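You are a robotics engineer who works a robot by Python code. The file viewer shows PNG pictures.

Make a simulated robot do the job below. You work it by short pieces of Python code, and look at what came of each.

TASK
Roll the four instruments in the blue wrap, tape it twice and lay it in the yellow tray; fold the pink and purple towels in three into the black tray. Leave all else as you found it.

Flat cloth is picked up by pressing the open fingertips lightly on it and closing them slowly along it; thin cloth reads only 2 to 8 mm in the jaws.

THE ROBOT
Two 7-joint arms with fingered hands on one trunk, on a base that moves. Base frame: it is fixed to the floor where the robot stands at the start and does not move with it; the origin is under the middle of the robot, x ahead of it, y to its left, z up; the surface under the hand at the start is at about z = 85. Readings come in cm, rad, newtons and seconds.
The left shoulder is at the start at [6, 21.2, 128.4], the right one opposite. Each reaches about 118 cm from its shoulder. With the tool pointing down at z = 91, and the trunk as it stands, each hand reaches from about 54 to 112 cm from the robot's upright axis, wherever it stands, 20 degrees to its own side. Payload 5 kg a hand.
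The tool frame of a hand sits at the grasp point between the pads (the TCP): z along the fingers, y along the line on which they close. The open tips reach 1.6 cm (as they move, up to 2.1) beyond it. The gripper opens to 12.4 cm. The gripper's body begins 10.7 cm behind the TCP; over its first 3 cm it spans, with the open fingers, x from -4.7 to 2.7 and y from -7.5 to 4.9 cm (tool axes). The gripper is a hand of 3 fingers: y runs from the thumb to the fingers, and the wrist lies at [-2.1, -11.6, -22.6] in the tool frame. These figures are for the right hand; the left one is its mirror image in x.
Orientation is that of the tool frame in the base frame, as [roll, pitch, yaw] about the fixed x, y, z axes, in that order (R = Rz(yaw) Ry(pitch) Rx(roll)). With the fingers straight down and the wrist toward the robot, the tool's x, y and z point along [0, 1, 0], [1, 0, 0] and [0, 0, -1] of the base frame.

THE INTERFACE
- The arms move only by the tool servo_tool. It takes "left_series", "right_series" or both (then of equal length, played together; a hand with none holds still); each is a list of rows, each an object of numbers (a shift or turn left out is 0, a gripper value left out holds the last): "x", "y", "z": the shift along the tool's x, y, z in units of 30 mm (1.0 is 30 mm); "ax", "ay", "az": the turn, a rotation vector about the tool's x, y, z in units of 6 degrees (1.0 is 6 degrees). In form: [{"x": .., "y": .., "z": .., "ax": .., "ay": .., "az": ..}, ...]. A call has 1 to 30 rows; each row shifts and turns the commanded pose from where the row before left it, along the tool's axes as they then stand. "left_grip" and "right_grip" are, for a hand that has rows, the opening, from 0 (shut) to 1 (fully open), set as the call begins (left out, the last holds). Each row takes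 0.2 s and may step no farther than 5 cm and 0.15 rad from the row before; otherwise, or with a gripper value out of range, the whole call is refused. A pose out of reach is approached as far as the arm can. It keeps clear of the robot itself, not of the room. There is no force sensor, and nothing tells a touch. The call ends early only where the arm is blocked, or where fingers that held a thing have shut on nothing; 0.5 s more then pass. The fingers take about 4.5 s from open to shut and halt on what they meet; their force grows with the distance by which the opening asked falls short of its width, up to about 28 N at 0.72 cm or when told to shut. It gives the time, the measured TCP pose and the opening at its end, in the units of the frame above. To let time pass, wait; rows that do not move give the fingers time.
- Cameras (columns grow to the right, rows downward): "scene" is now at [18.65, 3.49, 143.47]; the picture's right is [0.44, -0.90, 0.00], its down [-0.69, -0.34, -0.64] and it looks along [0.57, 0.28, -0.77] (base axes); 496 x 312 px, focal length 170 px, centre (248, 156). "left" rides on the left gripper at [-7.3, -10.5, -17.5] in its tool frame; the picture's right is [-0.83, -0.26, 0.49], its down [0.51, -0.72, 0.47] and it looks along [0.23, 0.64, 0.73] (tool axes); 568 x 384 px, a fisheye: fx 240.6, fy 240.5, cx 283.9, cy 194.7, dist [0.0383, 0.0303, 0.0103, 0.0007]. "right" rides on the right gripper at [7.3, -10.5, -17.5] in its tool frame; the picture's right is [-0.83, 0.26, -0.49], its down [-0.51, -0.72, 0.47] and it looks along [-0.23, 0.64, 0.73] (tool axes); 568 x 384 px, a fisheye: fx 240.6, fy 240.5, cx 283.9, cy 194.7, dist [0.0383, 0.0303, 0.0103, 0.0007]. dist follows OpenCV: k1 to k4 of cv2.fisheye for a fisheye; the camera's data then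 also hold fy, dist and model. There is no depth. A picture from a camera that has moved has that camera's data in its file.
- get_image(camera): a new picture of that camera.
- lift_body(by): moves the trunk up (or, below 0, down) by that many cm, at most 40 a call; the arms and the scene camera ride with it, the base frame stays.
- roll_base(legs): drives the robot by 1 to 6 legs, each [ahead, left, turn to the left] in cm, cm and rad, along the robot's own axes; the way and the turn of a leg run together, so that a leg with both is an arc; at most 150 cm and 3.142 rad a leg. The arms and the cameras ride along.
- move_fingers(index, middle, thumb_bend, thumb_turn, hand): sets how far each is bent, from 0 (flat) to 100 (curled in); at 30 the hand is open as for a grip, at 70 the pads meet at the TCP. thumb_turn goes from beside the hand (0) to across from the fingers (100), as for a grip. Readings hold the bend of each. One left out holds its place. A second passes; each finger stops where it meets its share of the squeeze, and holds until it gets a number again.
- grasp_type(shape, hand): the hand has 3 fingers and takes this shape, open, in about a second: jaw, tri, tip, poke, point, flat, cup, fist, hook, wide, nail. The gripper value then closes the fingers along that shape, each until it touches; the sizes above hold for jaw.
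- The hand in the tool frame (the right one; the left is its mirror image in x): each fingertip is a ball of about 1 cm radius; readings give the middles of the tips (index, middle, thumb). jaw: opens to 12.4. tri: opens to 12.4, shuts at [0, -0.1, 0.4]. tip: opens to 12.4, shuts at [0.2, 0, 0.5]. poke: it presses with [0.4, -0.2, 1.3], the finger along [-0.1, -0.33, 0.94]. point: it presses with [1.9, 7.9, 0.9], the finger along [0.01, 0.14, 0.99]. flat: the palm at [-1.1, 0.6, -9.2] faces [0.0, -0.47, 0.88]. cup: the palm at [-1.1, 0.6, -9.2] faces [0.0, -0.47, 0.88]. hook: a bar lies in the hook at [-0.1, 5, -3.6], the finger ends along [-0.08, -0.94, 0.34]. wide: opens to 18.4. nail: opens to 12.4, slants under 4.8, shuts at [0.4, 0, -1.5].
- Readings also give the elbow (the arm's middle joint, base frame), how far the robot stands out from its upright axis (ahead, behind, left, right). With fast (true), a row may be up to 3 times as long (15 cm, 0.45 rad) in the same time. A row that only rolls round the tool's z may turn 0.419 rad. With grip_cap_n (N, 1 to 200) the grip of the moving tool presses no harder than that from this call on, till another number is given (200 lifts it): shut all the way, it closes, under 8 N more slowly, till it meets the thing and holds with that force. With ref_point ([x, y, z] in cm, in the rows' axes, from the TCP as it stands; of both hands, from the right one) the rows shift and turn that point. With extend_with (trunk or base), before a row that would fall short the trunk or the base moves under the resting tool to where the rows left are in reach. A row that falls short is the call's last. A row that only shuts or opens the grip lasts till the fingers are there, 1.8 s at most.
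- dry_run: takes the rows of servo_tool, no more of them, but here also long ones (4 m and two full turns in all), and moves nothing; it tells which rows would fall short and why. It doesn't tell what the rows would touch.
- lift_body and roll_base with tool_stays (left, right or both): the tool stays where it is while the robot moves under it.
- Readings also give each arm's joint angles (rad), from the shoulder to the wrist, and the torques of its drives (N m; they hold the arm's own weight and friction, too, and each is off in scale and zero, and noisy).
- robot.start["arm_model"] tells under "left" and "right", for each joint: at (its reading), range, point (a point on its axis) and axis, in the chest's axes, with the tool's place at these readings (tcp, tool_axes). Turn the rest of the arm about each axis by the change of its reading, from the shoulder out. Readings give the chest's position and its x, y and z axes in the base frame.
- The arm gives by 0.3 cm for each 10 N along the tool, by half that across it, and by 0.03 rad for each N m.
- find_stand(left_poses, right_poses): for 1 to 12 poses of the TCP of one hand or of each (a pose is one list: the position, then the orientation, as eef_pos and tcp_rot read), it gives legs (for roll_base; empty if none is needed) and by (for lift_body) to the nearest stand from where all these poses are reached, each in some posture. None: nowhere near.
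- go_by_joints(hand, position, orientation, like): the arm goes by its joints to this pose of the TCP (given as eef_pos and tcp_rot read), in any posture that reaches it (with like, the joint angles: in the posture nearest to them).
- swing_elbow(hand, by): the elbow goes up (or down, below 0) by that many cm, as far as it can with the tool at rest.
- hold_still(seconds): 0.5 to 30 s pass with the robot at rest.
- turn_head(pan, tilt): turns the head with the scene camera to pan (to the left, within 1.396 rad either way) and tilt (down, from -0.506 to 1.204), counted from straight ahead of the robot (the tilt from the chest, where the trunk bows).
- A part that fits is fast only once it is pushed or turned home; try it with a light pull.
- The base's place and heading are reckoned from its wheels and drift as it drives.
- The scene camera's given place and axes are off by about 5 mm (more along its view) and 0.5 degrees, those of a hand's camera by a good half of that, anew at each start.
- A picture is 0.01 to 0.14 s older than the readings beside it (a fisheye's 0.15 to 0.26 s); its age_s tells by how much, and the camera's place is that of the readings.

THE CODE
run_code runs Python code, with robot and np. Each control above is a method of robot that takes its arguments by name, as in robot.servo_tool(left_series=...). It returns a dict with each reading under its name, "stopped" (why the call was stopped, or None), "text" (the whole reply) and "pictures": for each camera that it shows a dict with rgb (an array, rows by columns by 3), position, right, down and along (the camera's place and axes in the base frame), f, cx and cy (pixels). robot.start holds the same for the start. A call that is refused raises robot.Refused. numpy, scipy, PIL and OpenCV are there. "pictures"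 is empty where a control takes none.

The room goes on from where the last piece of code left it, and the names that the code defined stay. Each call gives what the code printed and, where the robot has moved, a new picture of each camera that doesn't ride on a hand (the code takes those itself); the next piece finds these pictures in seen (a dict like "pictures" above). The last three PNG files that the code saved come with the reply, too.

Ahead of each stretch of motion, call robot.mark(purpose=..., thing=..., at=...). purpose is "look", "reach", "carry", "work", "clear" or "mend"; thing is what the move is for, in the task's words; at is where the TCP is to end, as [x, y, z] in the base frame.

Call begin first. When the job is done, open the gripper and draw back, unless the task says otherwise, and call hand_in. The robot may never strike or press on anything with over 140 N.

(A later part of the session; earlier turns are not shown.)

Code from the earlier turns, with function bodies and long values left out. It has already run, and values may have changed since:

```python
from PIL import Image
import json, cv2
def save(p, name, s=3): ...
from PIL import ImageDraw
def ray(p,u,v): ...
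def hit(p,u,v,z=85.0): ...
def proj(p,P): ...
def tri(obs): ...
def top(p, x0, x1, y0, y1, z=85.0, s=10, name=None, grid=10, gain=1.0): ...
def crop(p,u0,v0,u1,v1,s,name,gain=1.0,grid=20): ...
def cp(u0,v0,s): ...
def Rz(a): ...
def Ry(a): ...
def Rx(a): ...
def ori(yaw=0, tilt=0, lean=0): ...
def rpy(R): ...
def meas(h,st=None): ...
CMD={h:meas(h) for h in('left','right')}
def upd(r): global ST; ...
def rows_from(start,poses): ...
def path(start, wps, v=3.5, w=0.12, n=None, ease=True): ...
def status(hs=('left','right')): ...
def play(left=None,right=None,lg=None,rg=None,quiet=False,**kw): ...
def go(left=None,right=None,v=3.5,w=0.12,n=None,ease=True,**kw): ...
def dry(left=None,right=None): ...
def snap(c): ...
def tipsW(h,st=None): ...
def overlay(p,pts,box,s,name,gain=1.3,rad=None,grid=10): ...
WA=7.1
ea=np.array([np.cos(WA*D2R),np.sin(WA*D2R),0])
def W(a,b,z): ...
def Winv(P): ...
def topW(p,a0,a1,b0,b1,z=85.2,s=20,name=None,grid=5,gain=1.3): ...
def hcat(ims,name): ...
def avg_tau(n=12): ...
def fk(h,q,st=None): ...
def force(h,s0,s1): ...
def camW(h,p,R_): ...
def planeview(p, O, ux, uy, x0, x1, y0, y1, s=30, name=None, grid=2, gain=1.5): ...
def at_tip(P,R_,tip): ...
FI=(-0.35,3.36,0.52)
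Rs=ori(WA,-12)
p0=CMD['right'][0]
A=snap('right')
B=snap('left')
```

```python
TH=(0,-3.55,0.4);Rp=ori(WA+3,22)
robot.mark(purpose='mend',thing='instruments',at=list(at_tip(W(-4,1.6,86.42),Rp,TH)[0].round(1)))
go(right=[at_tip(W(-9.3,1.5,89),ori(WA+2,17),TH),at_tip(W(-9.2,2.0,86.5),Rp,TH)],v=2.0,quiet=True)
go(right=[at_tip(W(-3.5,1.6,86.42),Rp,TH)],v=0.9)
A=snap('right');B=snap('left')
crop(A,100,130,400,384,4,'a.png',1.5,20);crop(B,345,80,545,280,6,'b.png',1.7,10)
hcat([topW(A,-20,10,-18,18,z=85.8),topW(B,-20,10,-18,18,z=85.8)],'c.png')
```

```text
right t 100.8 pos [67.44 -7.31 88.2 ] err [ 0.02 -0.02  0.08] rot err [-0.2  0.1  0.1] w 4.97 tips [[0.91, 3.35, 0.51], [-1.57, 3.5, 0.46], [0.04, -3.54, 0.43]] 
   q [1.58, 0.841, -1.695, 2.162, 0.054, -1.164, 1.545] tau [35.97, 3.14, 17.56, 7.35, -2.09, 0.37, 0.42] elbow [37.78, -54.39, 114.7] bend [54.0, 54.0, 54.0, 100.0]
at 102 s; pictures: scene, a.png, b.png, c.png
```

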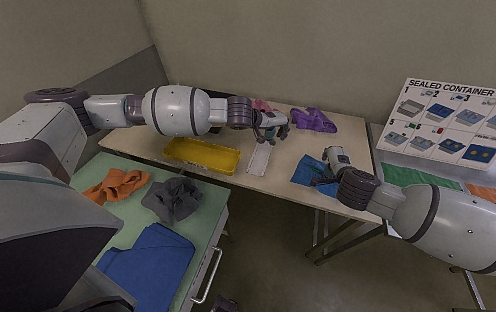

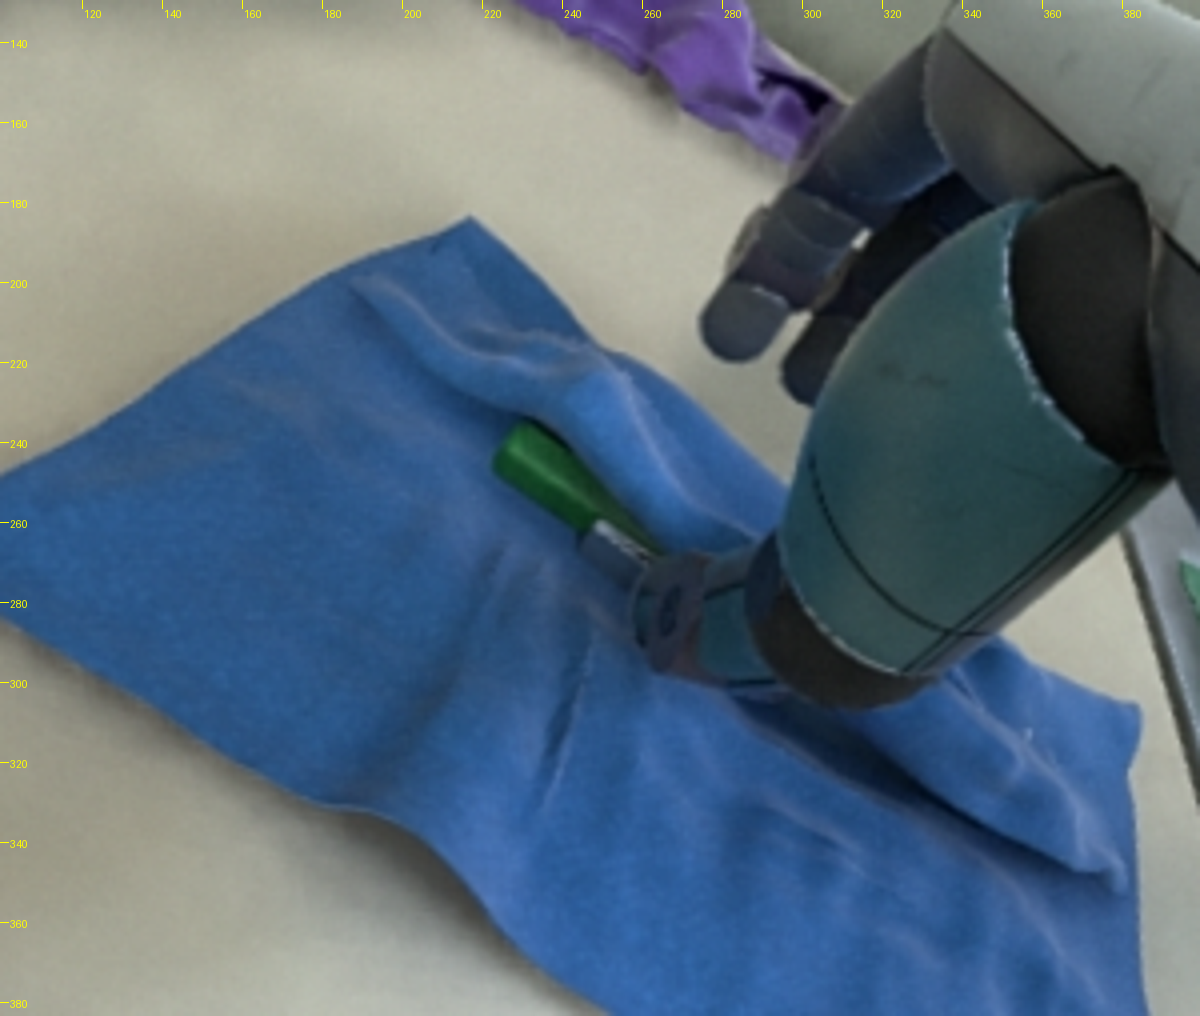

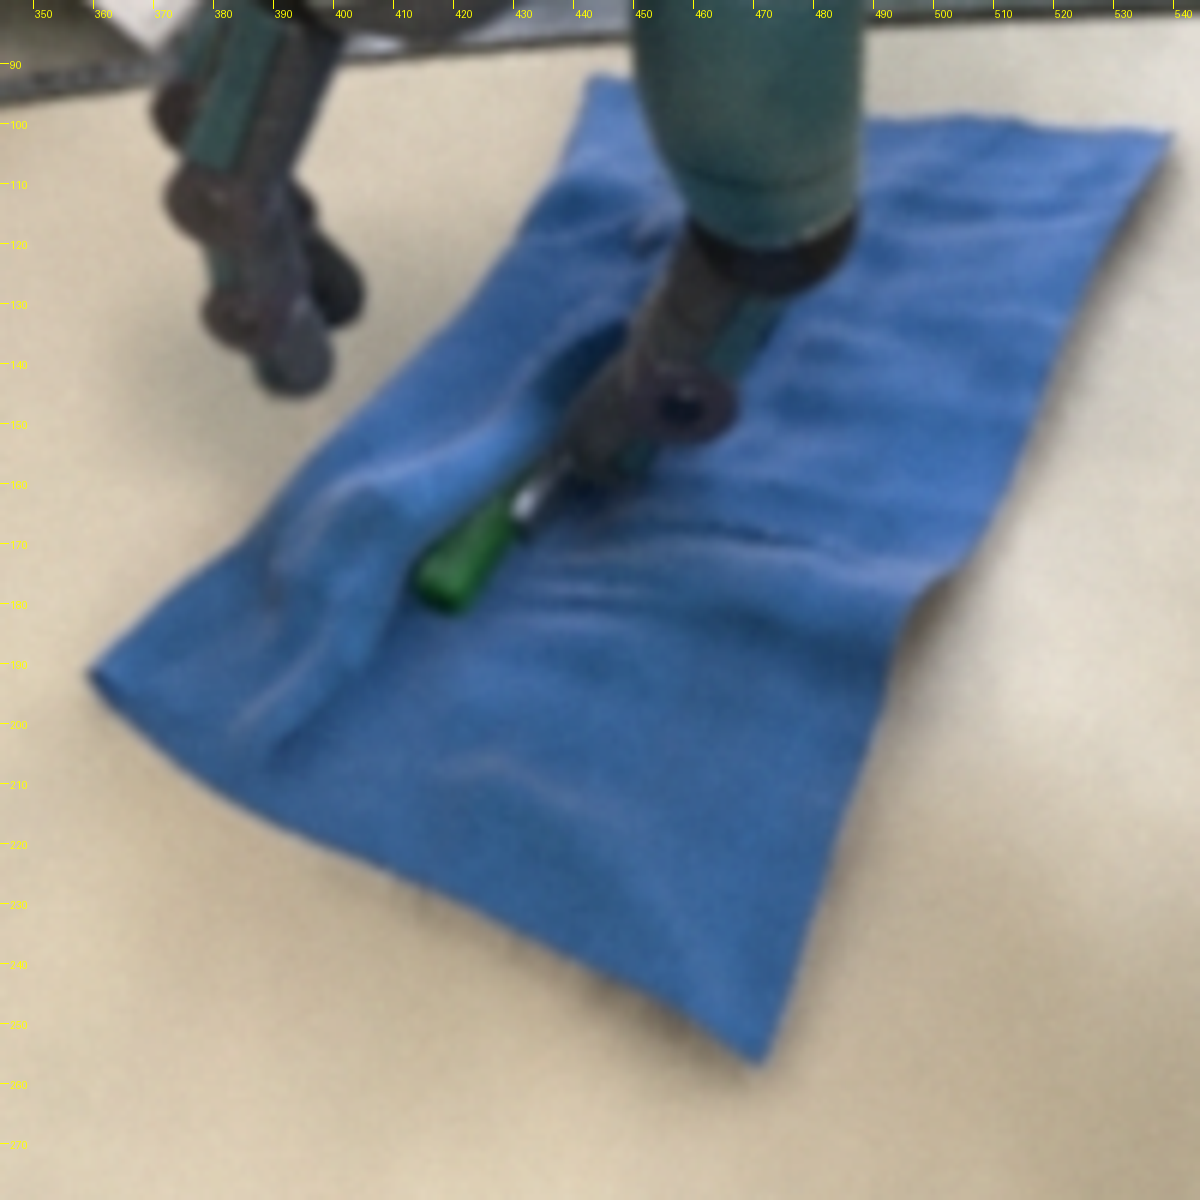

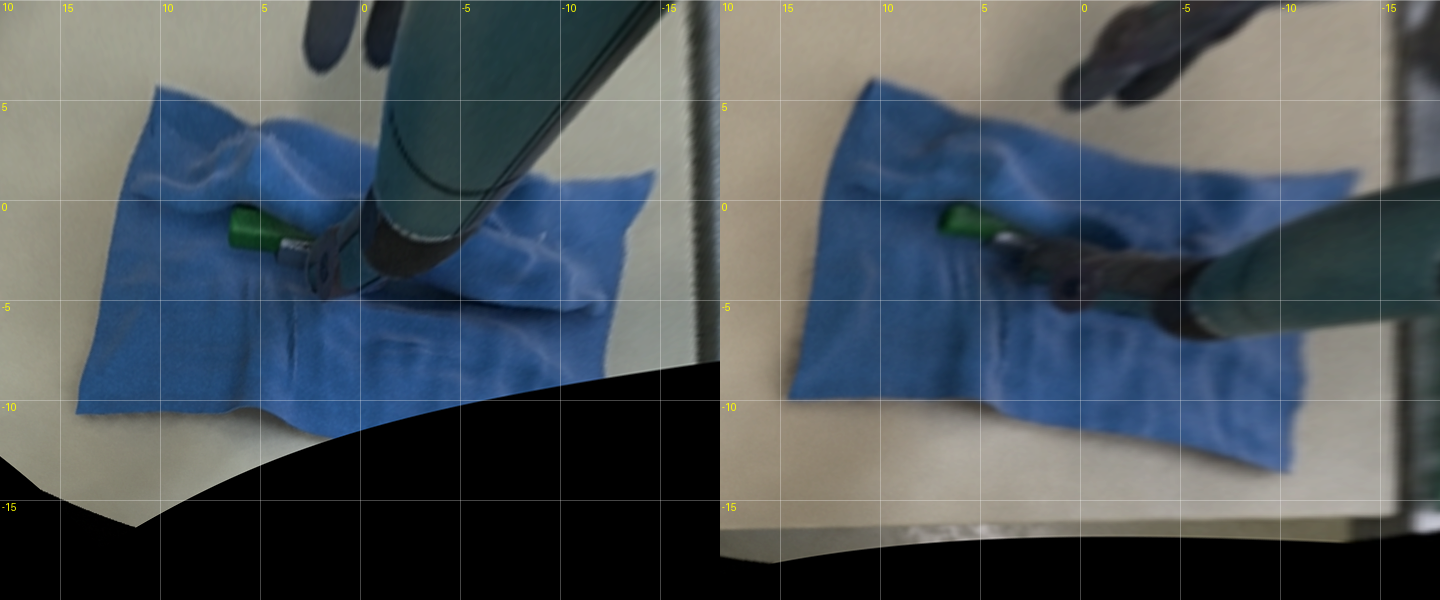

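```python
robot.mark(purpose='mend',thing='blue wrap',at=list(W(1,-9,93).round(1)))
p0=CMD['right'][0]
go(right=[(p0-0.8*ea+[0,0,1.0],Rp),(p0-0.8*ea+[0,-1,4],ori(WA+3,18)),(W(1,-9.5,93),ori(WA+5,0))],v=2.2,rg=0.3)
A=snap('right');B=snap('left')
def enh(p,box,s,name,lo=1,hi=99.5,grid=10,ch=2):
    u0,v0,u1,v1=box;im=p['rgb'][v0:v1,u0:u1].astype(np.float32)
    im=cv2.resize(im,None,fx=s,fy=s,interpolation=cv2.INTER_CUBIC)
    g=cv2.GaussianBlur(im.sum(2),(0,0),s*0.5);bg=cv2.GaussianBlur(g,(0,0),s*6)
    out=np.clip(im*(1.35*np.clip(1+4*(g-bg)/bg,0.2,2))[...,None],0,255).astype(np.uint8)
    I=Image.fromarray(out);D=ImageDraw.Draw(I)
    for u in range((u0//grid+1)*grid,u1,grid):D.text(((u-u0+.5)*s,2),'|'+str(u),fill=(255,255,0))
    for v in range((v0//grid+1)*grid,v1,grid):D.text((0,(v-v0+.5)*s-5),'-'+str(v),fill=(255,255,0))
    I.save(name)
enh(A,(20,130,320,384),4,'a.png',grid=20);enh(B,(345,80,545,280),6,'b.png')
hcat([topW(A,-18,10,-18,18,z=86.3),topW(B,-18,10,-18,18,z=86.3)],'c.png')
```

```text
right t 103.9 pos [ 70.18 -18.36  92.99] err [ 0.01 -0.06 -0.01] rot err [0.1 0.2 0. ] w 3.71 tips [[0.87, 2.75, 0.48], [-1.59, 2.76, 0.43], [0.02, -2.96, 0.36]] 
   q [1.834, 0.984, -1.688, 2.026, 0.841, -1.011, 1.058] tau [37.84, 1.19, 19.85, 2.86, -1.37, 0.35, 0.2] elbow [35.11, -59.11, 123.79] bend [58.0, 58.0, 58.0, 100.0]
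at 104 s; pictures: scene, a.png, b.png, c.png
```

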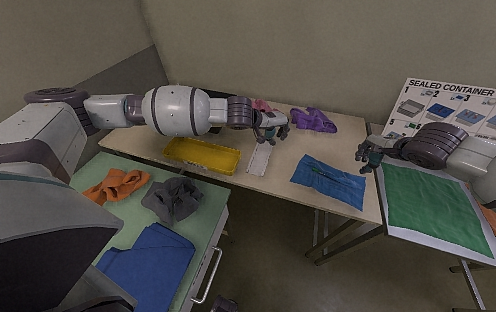

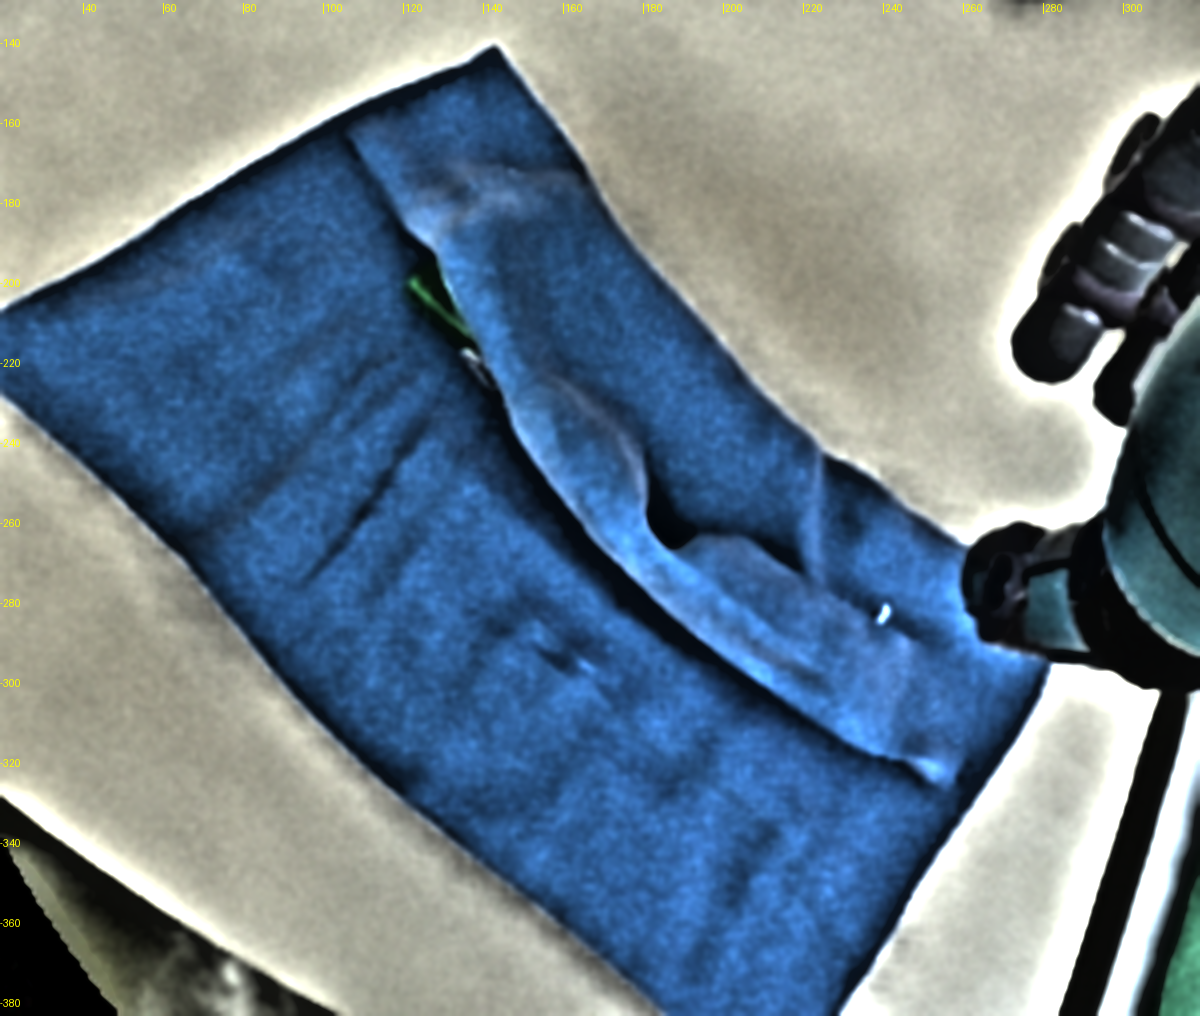

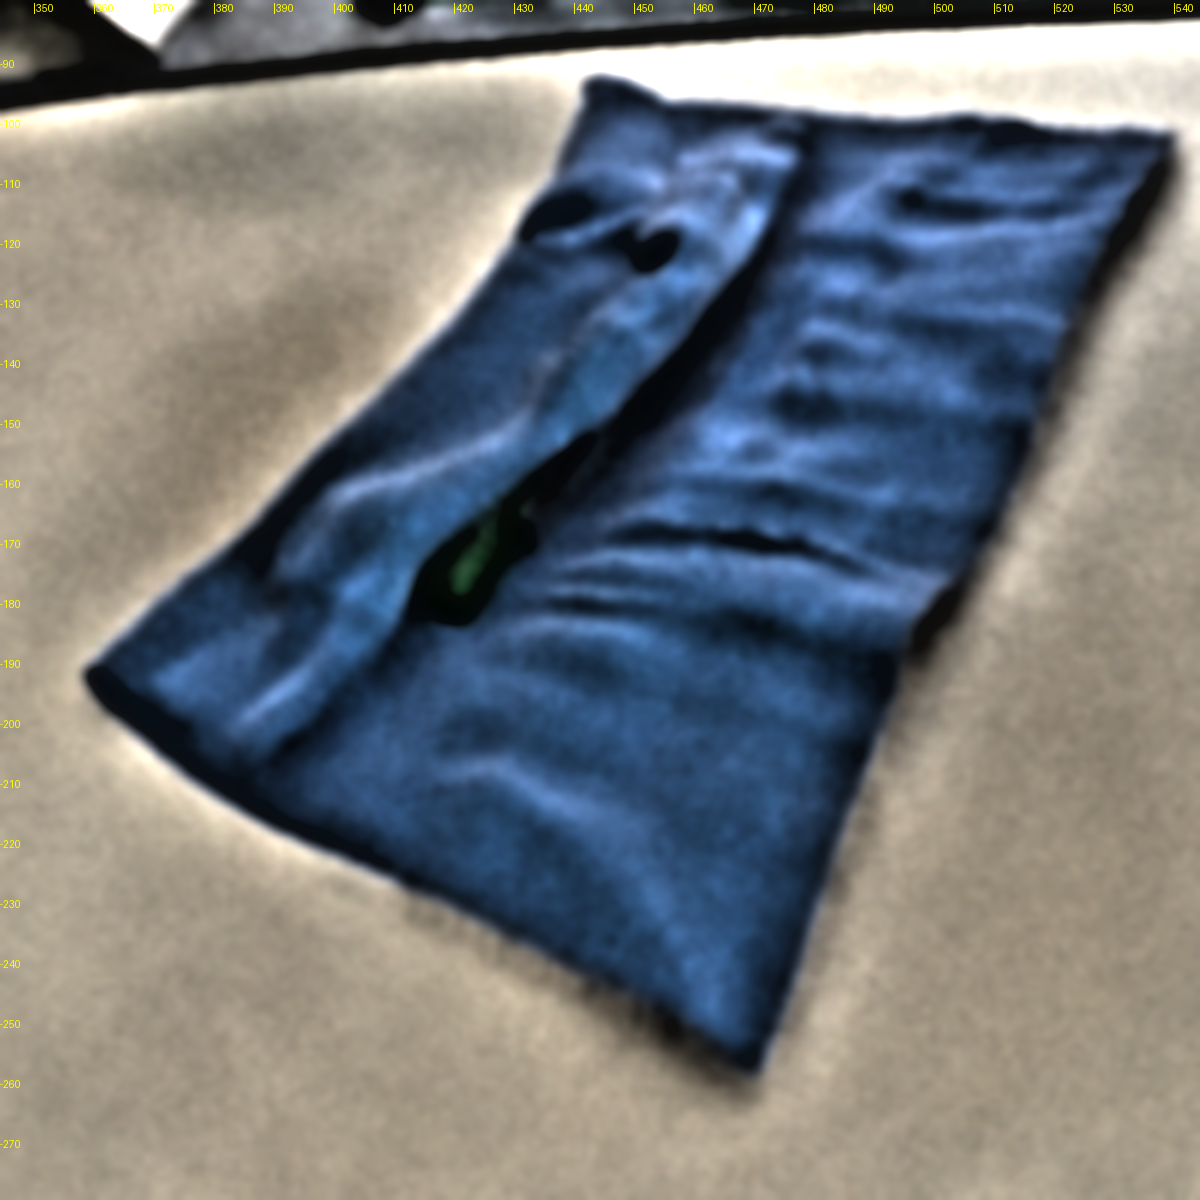

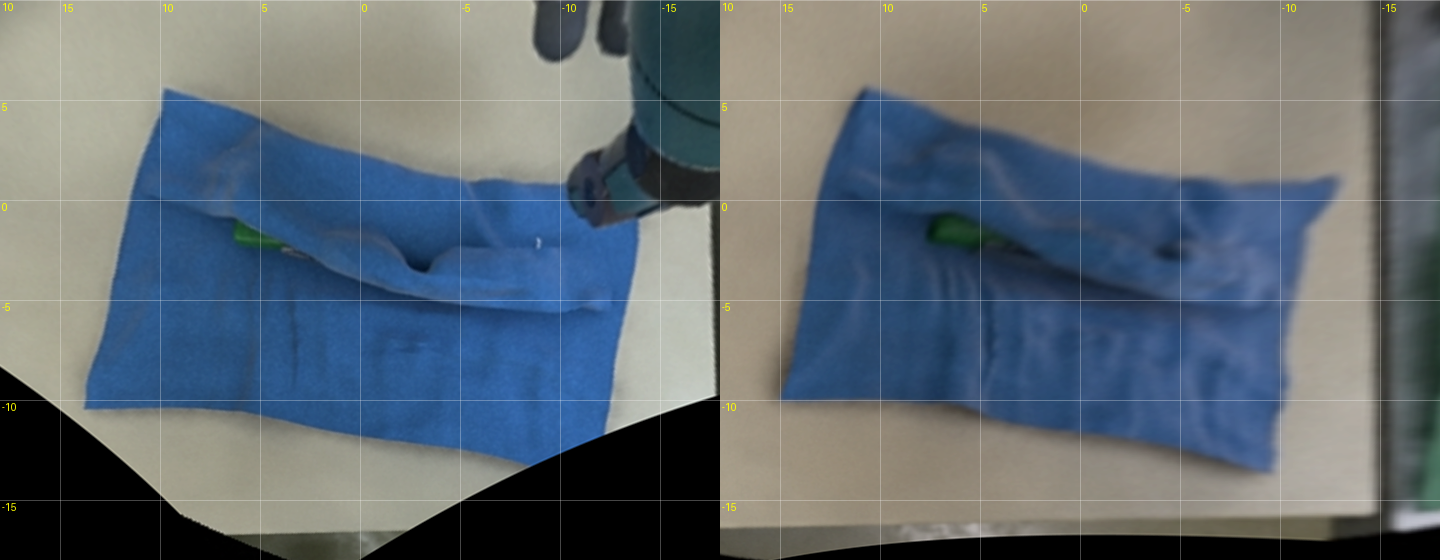

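```python
RL=ori(WA-20,0,-8);RR=ori(WA+12,6)
gl=W(1.3,5.2,87.85);gr=W(-3.9,-6.7,87.3)
print(camW('left',gl,RL),camW('right',gr,RR))
r=dry(left=[(gl+[0,0,4],RL),(gl,RL)],right=[(gr+[0,0,4],RR),(gr,RR)])
if 'every row' in r['text']:
    robot.mark(purpose='mend',thing='blue wrap',at=list(gr.round(1)))
    go(left=[(gl+[0,2,4],RL),(gl+[0,0,1.5],RL),(gl,RL)],right=[(gr+[0.5,-0.3,3],RR),(gr+[0,0,1.3],RR),(gr,RR)],v=2.5,lg=0.40,rg=0.31)
    print(Winv(tipsW('left')).round(1),Winv(tipsW('right')).round(1))
    A=snap('right');B=snap('left')
    crop(A,60,90,380,350,4,'a.png',1.5,20);crop(B,190,90,510,350,4,'b.png',1.7,20)
```

```text
[-10.20622133   4.28686293 106.19565484] [-17.42131665  -2.11095823 103.6065843 ]
every row is in reach
left fingertips at the last pose, as now bent (base frame): [[70.4, -4.9, 87.3], [71.0, -2.7, 87.0], [66.5, -3.2, 87.3]]
right fingertips at the last pose, as now bent (base frame): [[67.4, -14.4, 87.1], [68.2, -16.7, 87.1], [62.3, -17.1, 86.6]]
left t 106.6 pos [68.7  -3.63 87.75] err [ 0.05  0.05 -0.1 ] rot err [ 0.2 -0.1  0.2] w 4.76 tips [[-0.86, 3.33, 0.53], [1.48, 3.48, 0.49], [-0.02, -3.59, 0.37]] 
   q [1.489, 0.604, -1.4, 1.93, 0.632, -1.203, 1.203] tau [37.15, 2.94, 17.63, 5.1, -0.89, 0.8, 0.14] elbow [43.0, 45.41, 109.79] bend [54.0, 54.0, 55.0, 100.0]
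right t 106.6 pos [ 65.03 -16.15  87.39] err [ 0.07 -0.02  0.09] rot err [ 0.1  0.  -0.1] w 3.82 tips [[0.95, 2.92, 0.49], [-1.59, 2.76, 0.43], [0.03, -3.05, 0.41]] 
   q [1.691, 1.031, -1.717, 2.136, 0.539, -0.895, 1.152] tau [32.63, 4.52, 17.73, 6.84, -1.5, 0.6, 0.12] elbow [32.4, -60.4, 120.3] bend [57.0, 58.0, 58.0, 100.0]
[[ 4.2  3.2 87.3]
 [ 5.1  5.4 87.1]
 [-2.   6.4 87.4]] [[-1.1 -5.2 87.2]
 [-0.8 -7.7 87.2]
 [-6.8 -7.3 86.7]]
at 107 s; pictures: scene, a.png, b.png
```

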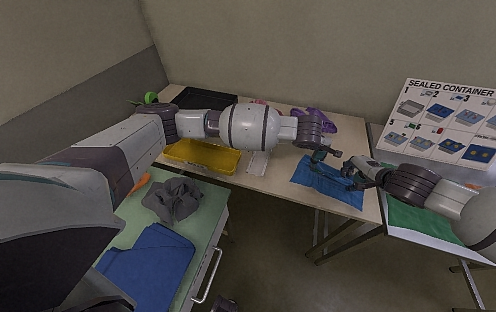

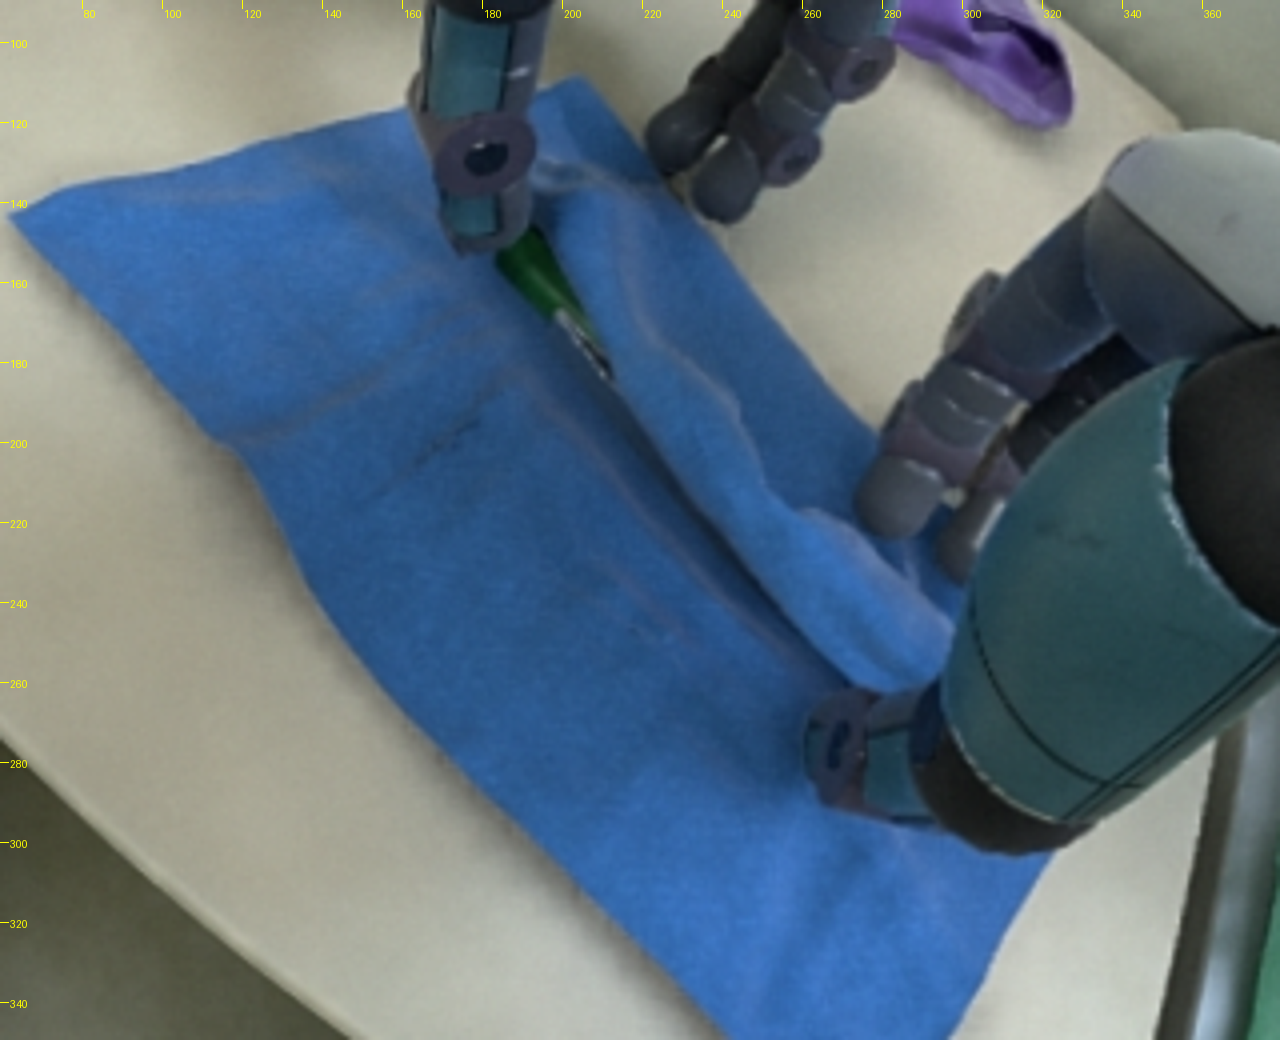

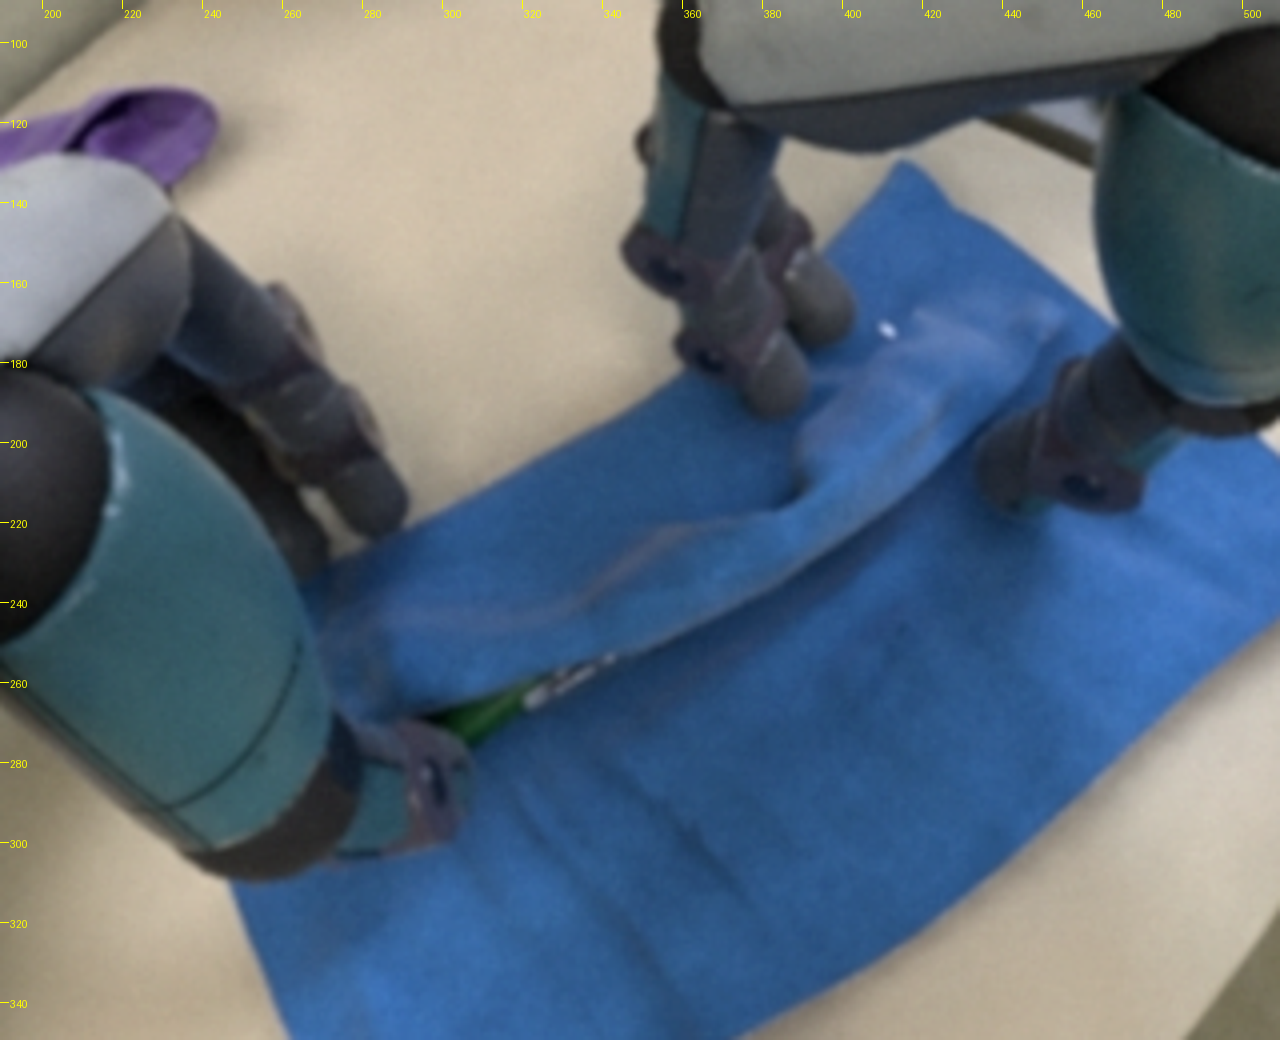

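```python
gl2=W(0.9,4.7,87.8);gr2=W(-3.9,-6.7,87.55)
go(left=[(gl2,RL)],right=[(gr2,RR)],n=9,lg=0,rg=0,grip_cap_n=12)
A=snap('right');B=snap('left')
crop(A,60,90,380,350,4,'a.png',1.5,20);crop(B,190,90,510,350,4,'b.png',1.7,20)
```

```text
left t 110.7 pos [68.38 -4.12 87.71] err [ 0.07  0.1  -0.09] rot err [ 0.2 -0.   0.1] w 0.0 tips [[-0.86, 0.6, 0.57], [1.54, 0.39, 0.4], [0.09, -0.93, 0.46]] 
   q [1.485, 0.595, -1.4, 1.934, 0.625, -1.21, 1.208] tau [36.17, 2.09, 17.9, 5.27, -0.8, 0.73, 0.13] elbow [43.08, 45.09, 109.59] bend [68.0, 71.0, 70.0, 100.0]
right t 110.7 pos [ 64.99 -16.16  87.54] err [ 0.03 -0.03 -0.01] rot err [ 0.1  0.  -0.1] w 0.0 tips [[0.93, 0.5, 0.47], [-1.57, 0.06, 0.55], [-0.13, -1.2, 0.5]] 
   q [1.693, 1.031, -1.716, 2.14, 0.543, -0.899, 1.152] tau [33.42, 4.02, 17.03, 5.98, -1.29, 0.51, 0.33] elbow [32.4, -60.39, 120.4] bend [68.0, 71.0, 70.0, 100.0]
at 111 s; pictures: scene, a.png, b.png
```

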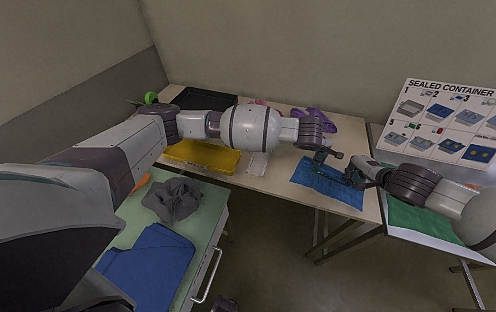

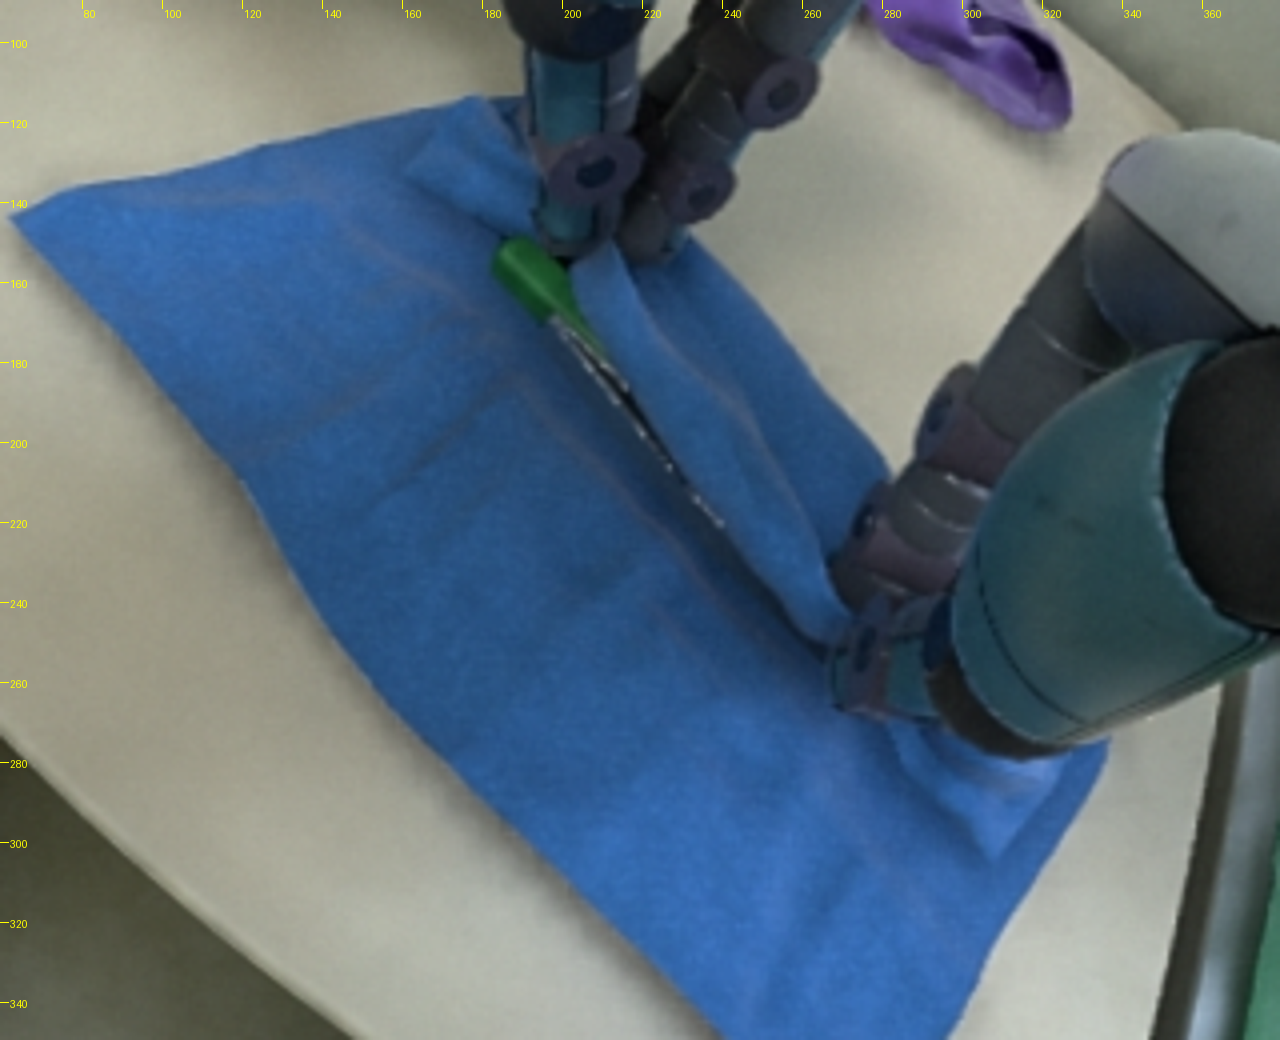

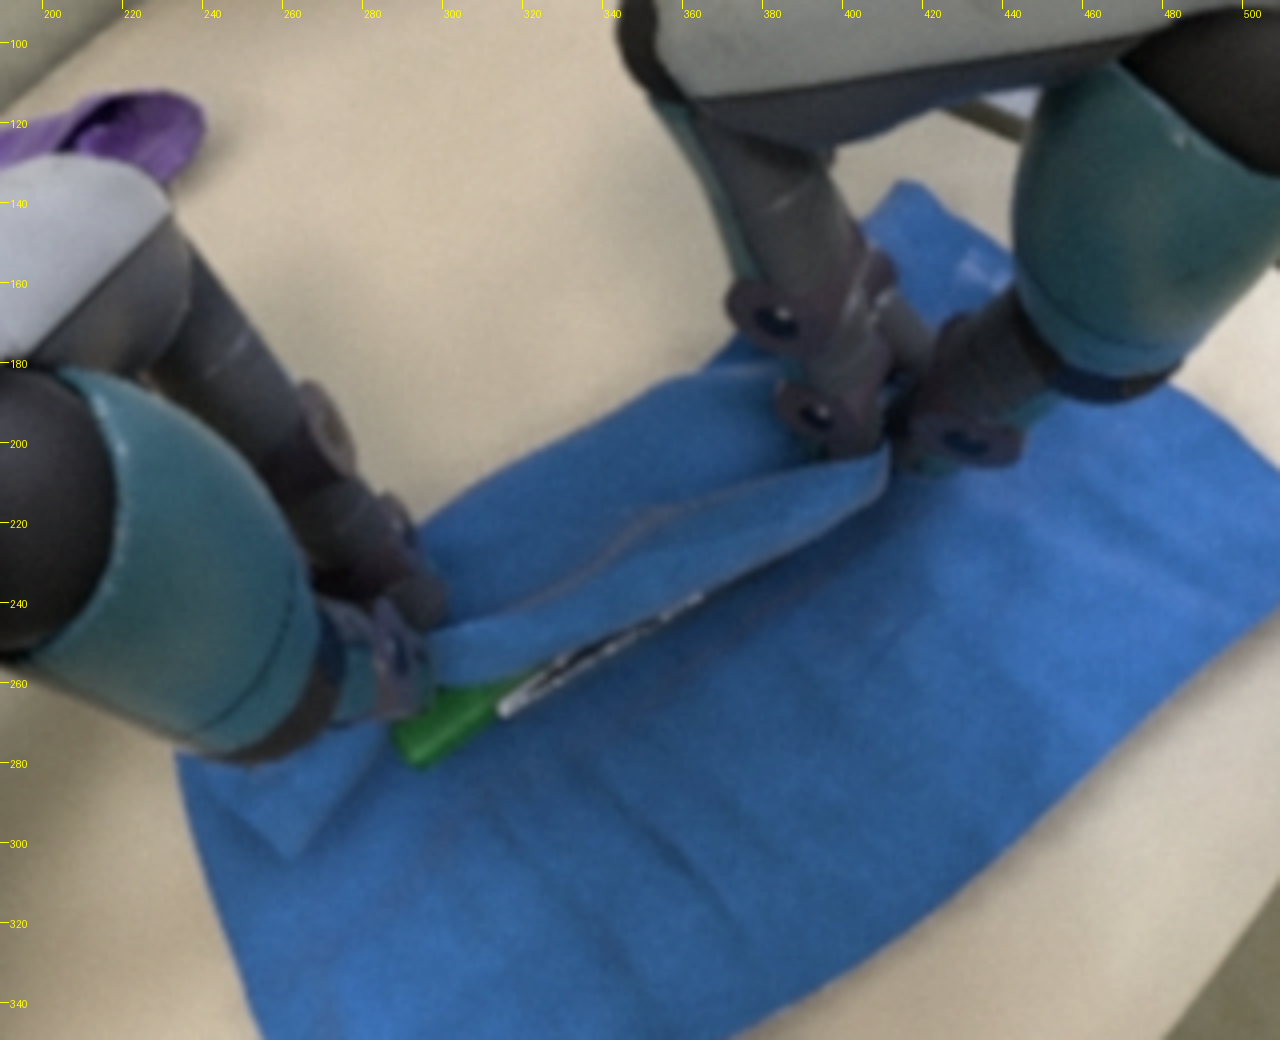

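```python
robot.mark(purpose='mend',thing='blue wrap',at=list(W(2.0,-7.3,92).round(1)))
go(left=[(W(1.8,4.6,90.3),RL),(W(5.0,4.2,92),RL)],right=[(W(-2.6,-6.9,90.3),RR),(W(2.0,-7.9,92),ori(WA+12,2))],v=1.5)
A=snap('right');B=snap('left')
crop(A,60,90,380,384,4,'a.png',1.5,20);crop(B,190,90,510,384,4,'b.png',1.7,20)
```

```text
left t 113.8 pos [72.51 -4.2  91.88] err [ 0.07  0.01 -0.12] rot err [0.2 0.  0.2] w 0.0 tips [[-0.86, 0.6, 0.57], [1.54, 0.39, 0.4], [0.09, -0.93, 0.46]] 
   q [1.562, 0.571, -1.37, 1.859, 0.724, -1.211, 1.143] tau [38.73, 1.81, 18.41, 5.11, -0.83, 0.81, 0.21] elbow [45.0, 44.11, 112.09] bend [68.0, 71.0, 70.0, 100.0]
right t 113.8 pos [ 70.96 -16.63  92.03] err [-0.   -0.04  0.03] rot err [ 0.1 -0.1 -0. ] w 0.0 tips [[0.99, 0.57, 0.56], [-1.55, 0.22, 0.5], [-0.12, -1.04, 0.37]] 
   q [1.831, 0.969, -1.712, 2.002, 0.827, -0.902, 0.97] tau [37.02, 1.64, 19.4, 3.02, -1.02, 0.6, 0.33] elbow [35.69, -58.59, 123.51] bend [69.0, 71.0, 70.0, 100.0]
at 114 s; pictures: scene, a.png, b.png
```

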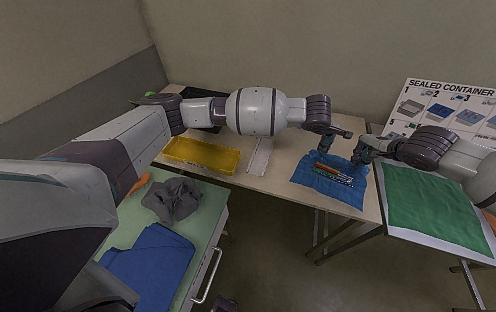

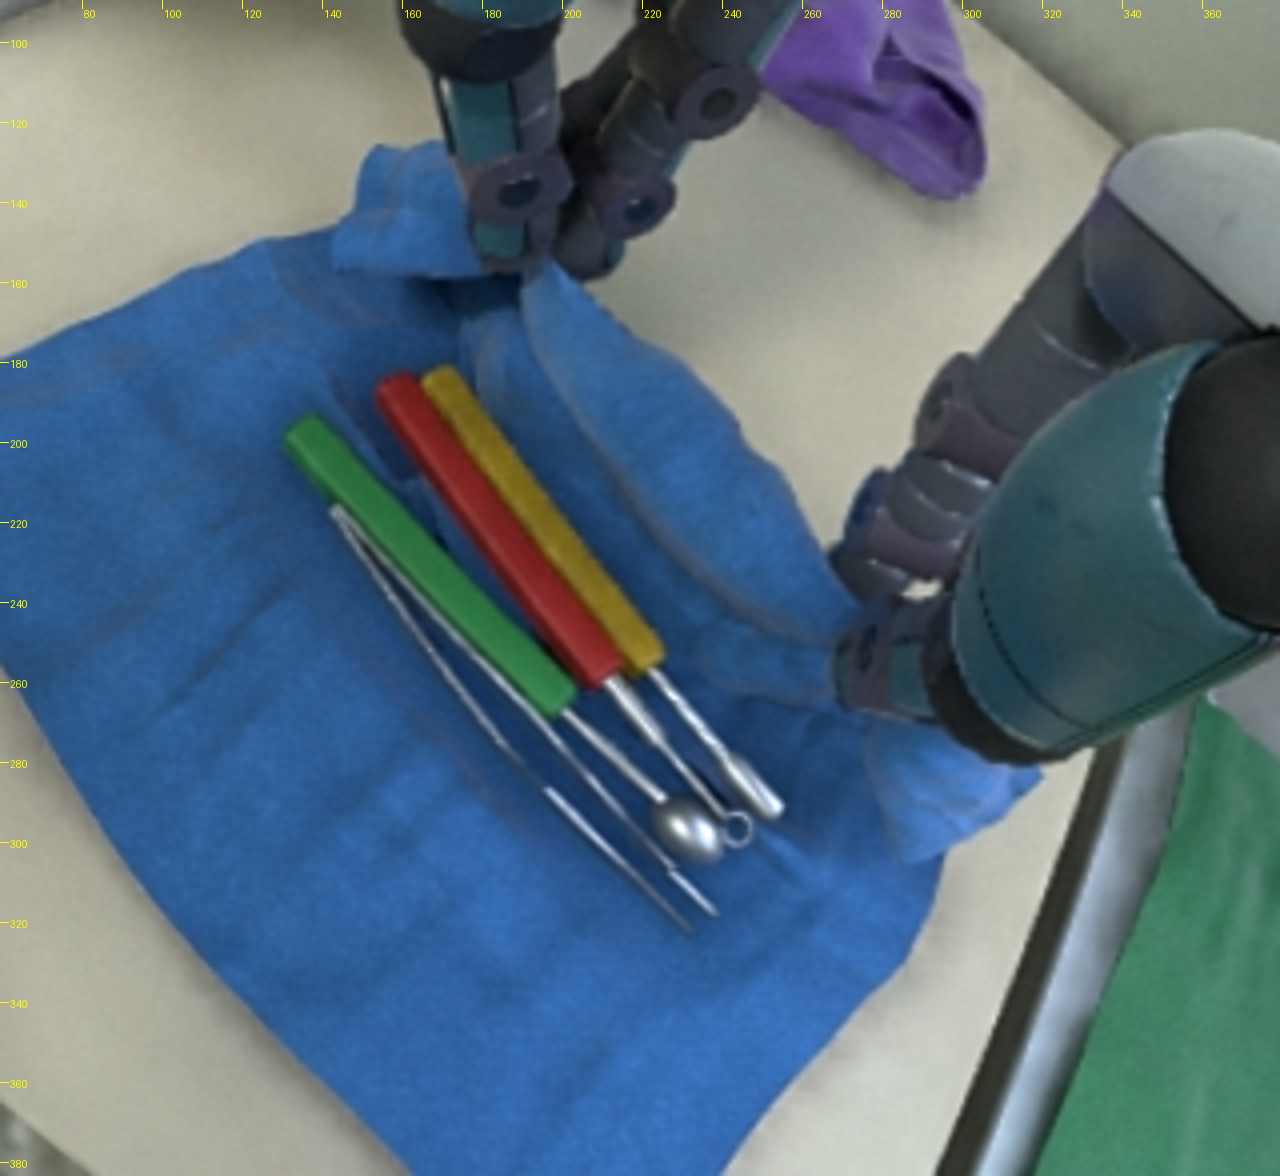

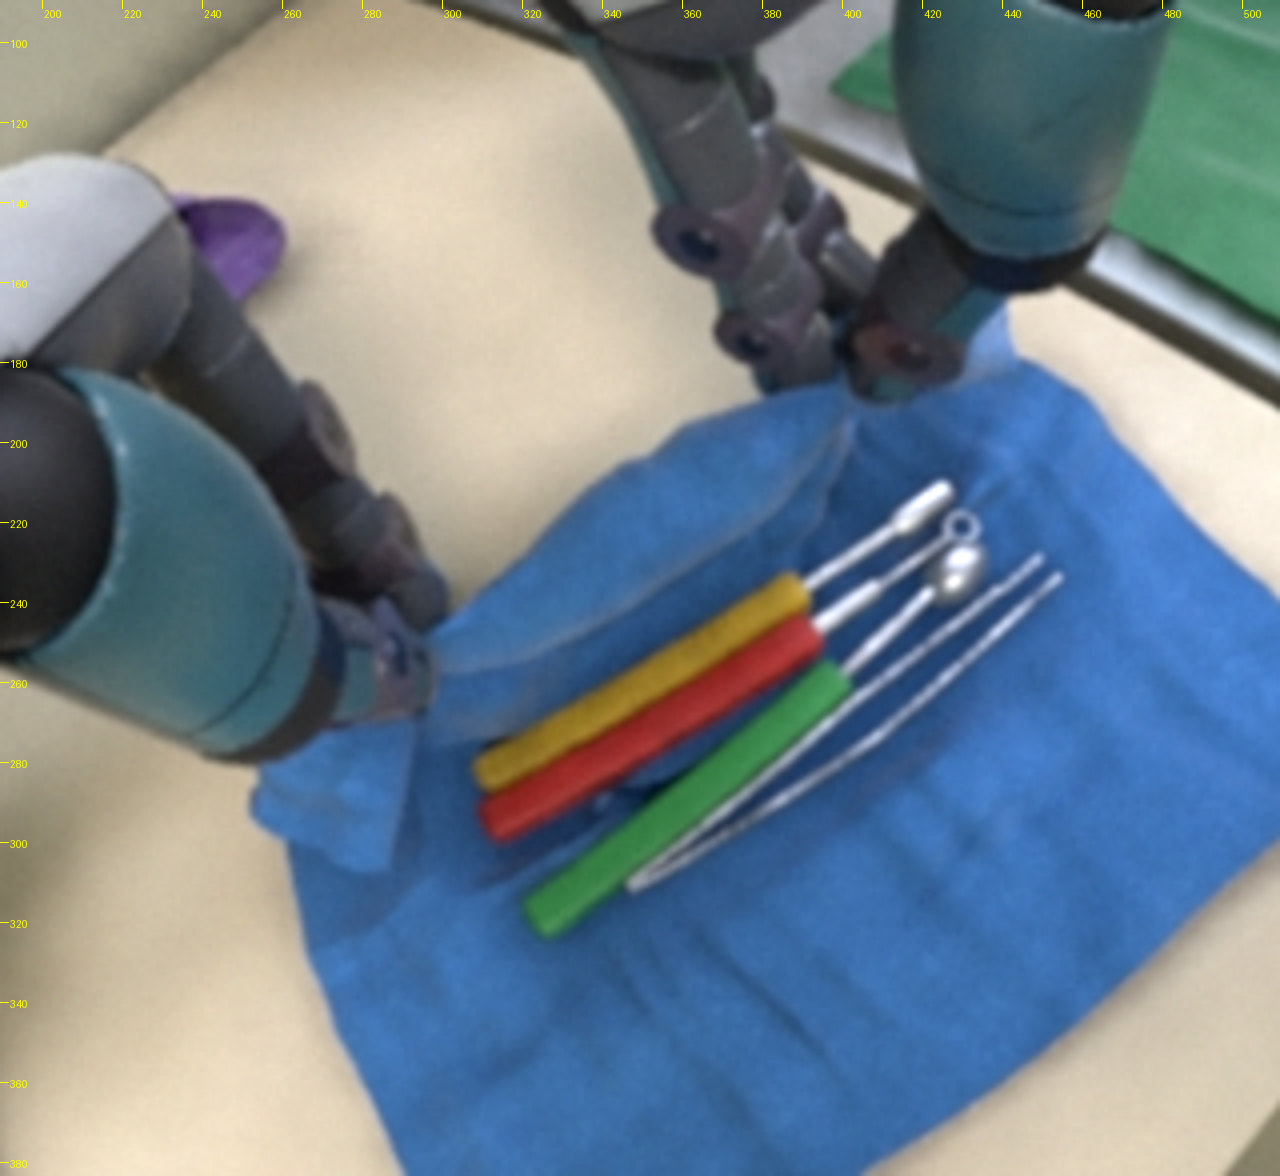

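```python
robot.mark(purpose='mend',thing='blue wrap',at=list(W(14.3,-7.6,87.6).round(1)))
RL2=ori(WA-14,8,-8);RR2=ori(WA+18,10)
go(left=[(W(9.5,3.8,90.5),RL),(W(12.3,4.0,88),RL2),(W(14.6,5.0,87.6),RL2)],right=[(W(6.8,-8.7,90.5),RR),(W(10.3,-8.6,88),RR2),(W(13.6,-7.6,87.6),RR2)],v=1.5)
A=snap('right');B=snap('left')
crop(A,20,90,380,384,3,'a.png',1.5,20);crop(B,190,90,550,384,3,'b.png',1.7,20)
S2=snap('scene');topW(S2,-18,22,-18,18,name='c.png',z=85.5)
```

```text
left t 116.9 pos [81.97 -2.2  87.42] err [ 0.1   0.03 -0.18] rot err [-0.   0.   0.2] w 0.0 tips [[-0.86, 0.6, 0.57], [1.54, 0.39, 0.4], [0.09, -0.93, 0.46]] 
   q [1.497, 0.525, -1.363, 1.656, 0.513, -1.065, 1.206] tau [41.29, 1.58, 18.56, 5.87, -0.81, 0.71, 0.25] elbow [44.7, 42.09, 109.4] bend [68.0, 71.0, 70.0, 100.0]
right t 116.9 pos [ 82.48 -14.84  87.59] err [ 0.04  0.02 -0.01] rot err [0.2 0.1 0.1] w 0.0 tips [[0.93, 0.41, 0.52], [-1.58, 0.08, 0.53], [-0.09, -1.19, 0.55]] 
   q [1.761, 0.826, -1.716, 1.677, 0.805, -0.607, 0.822] tau [43.48, 3.63, 20.26, 3.3, -0.82, 0.66, 0.28] elbow [40.2, -53.9, 120.62] bend [68.0, 71.0, 70.0, 100.0]
at 117 s; pictures: scene, a.png, b.png, c.png
```

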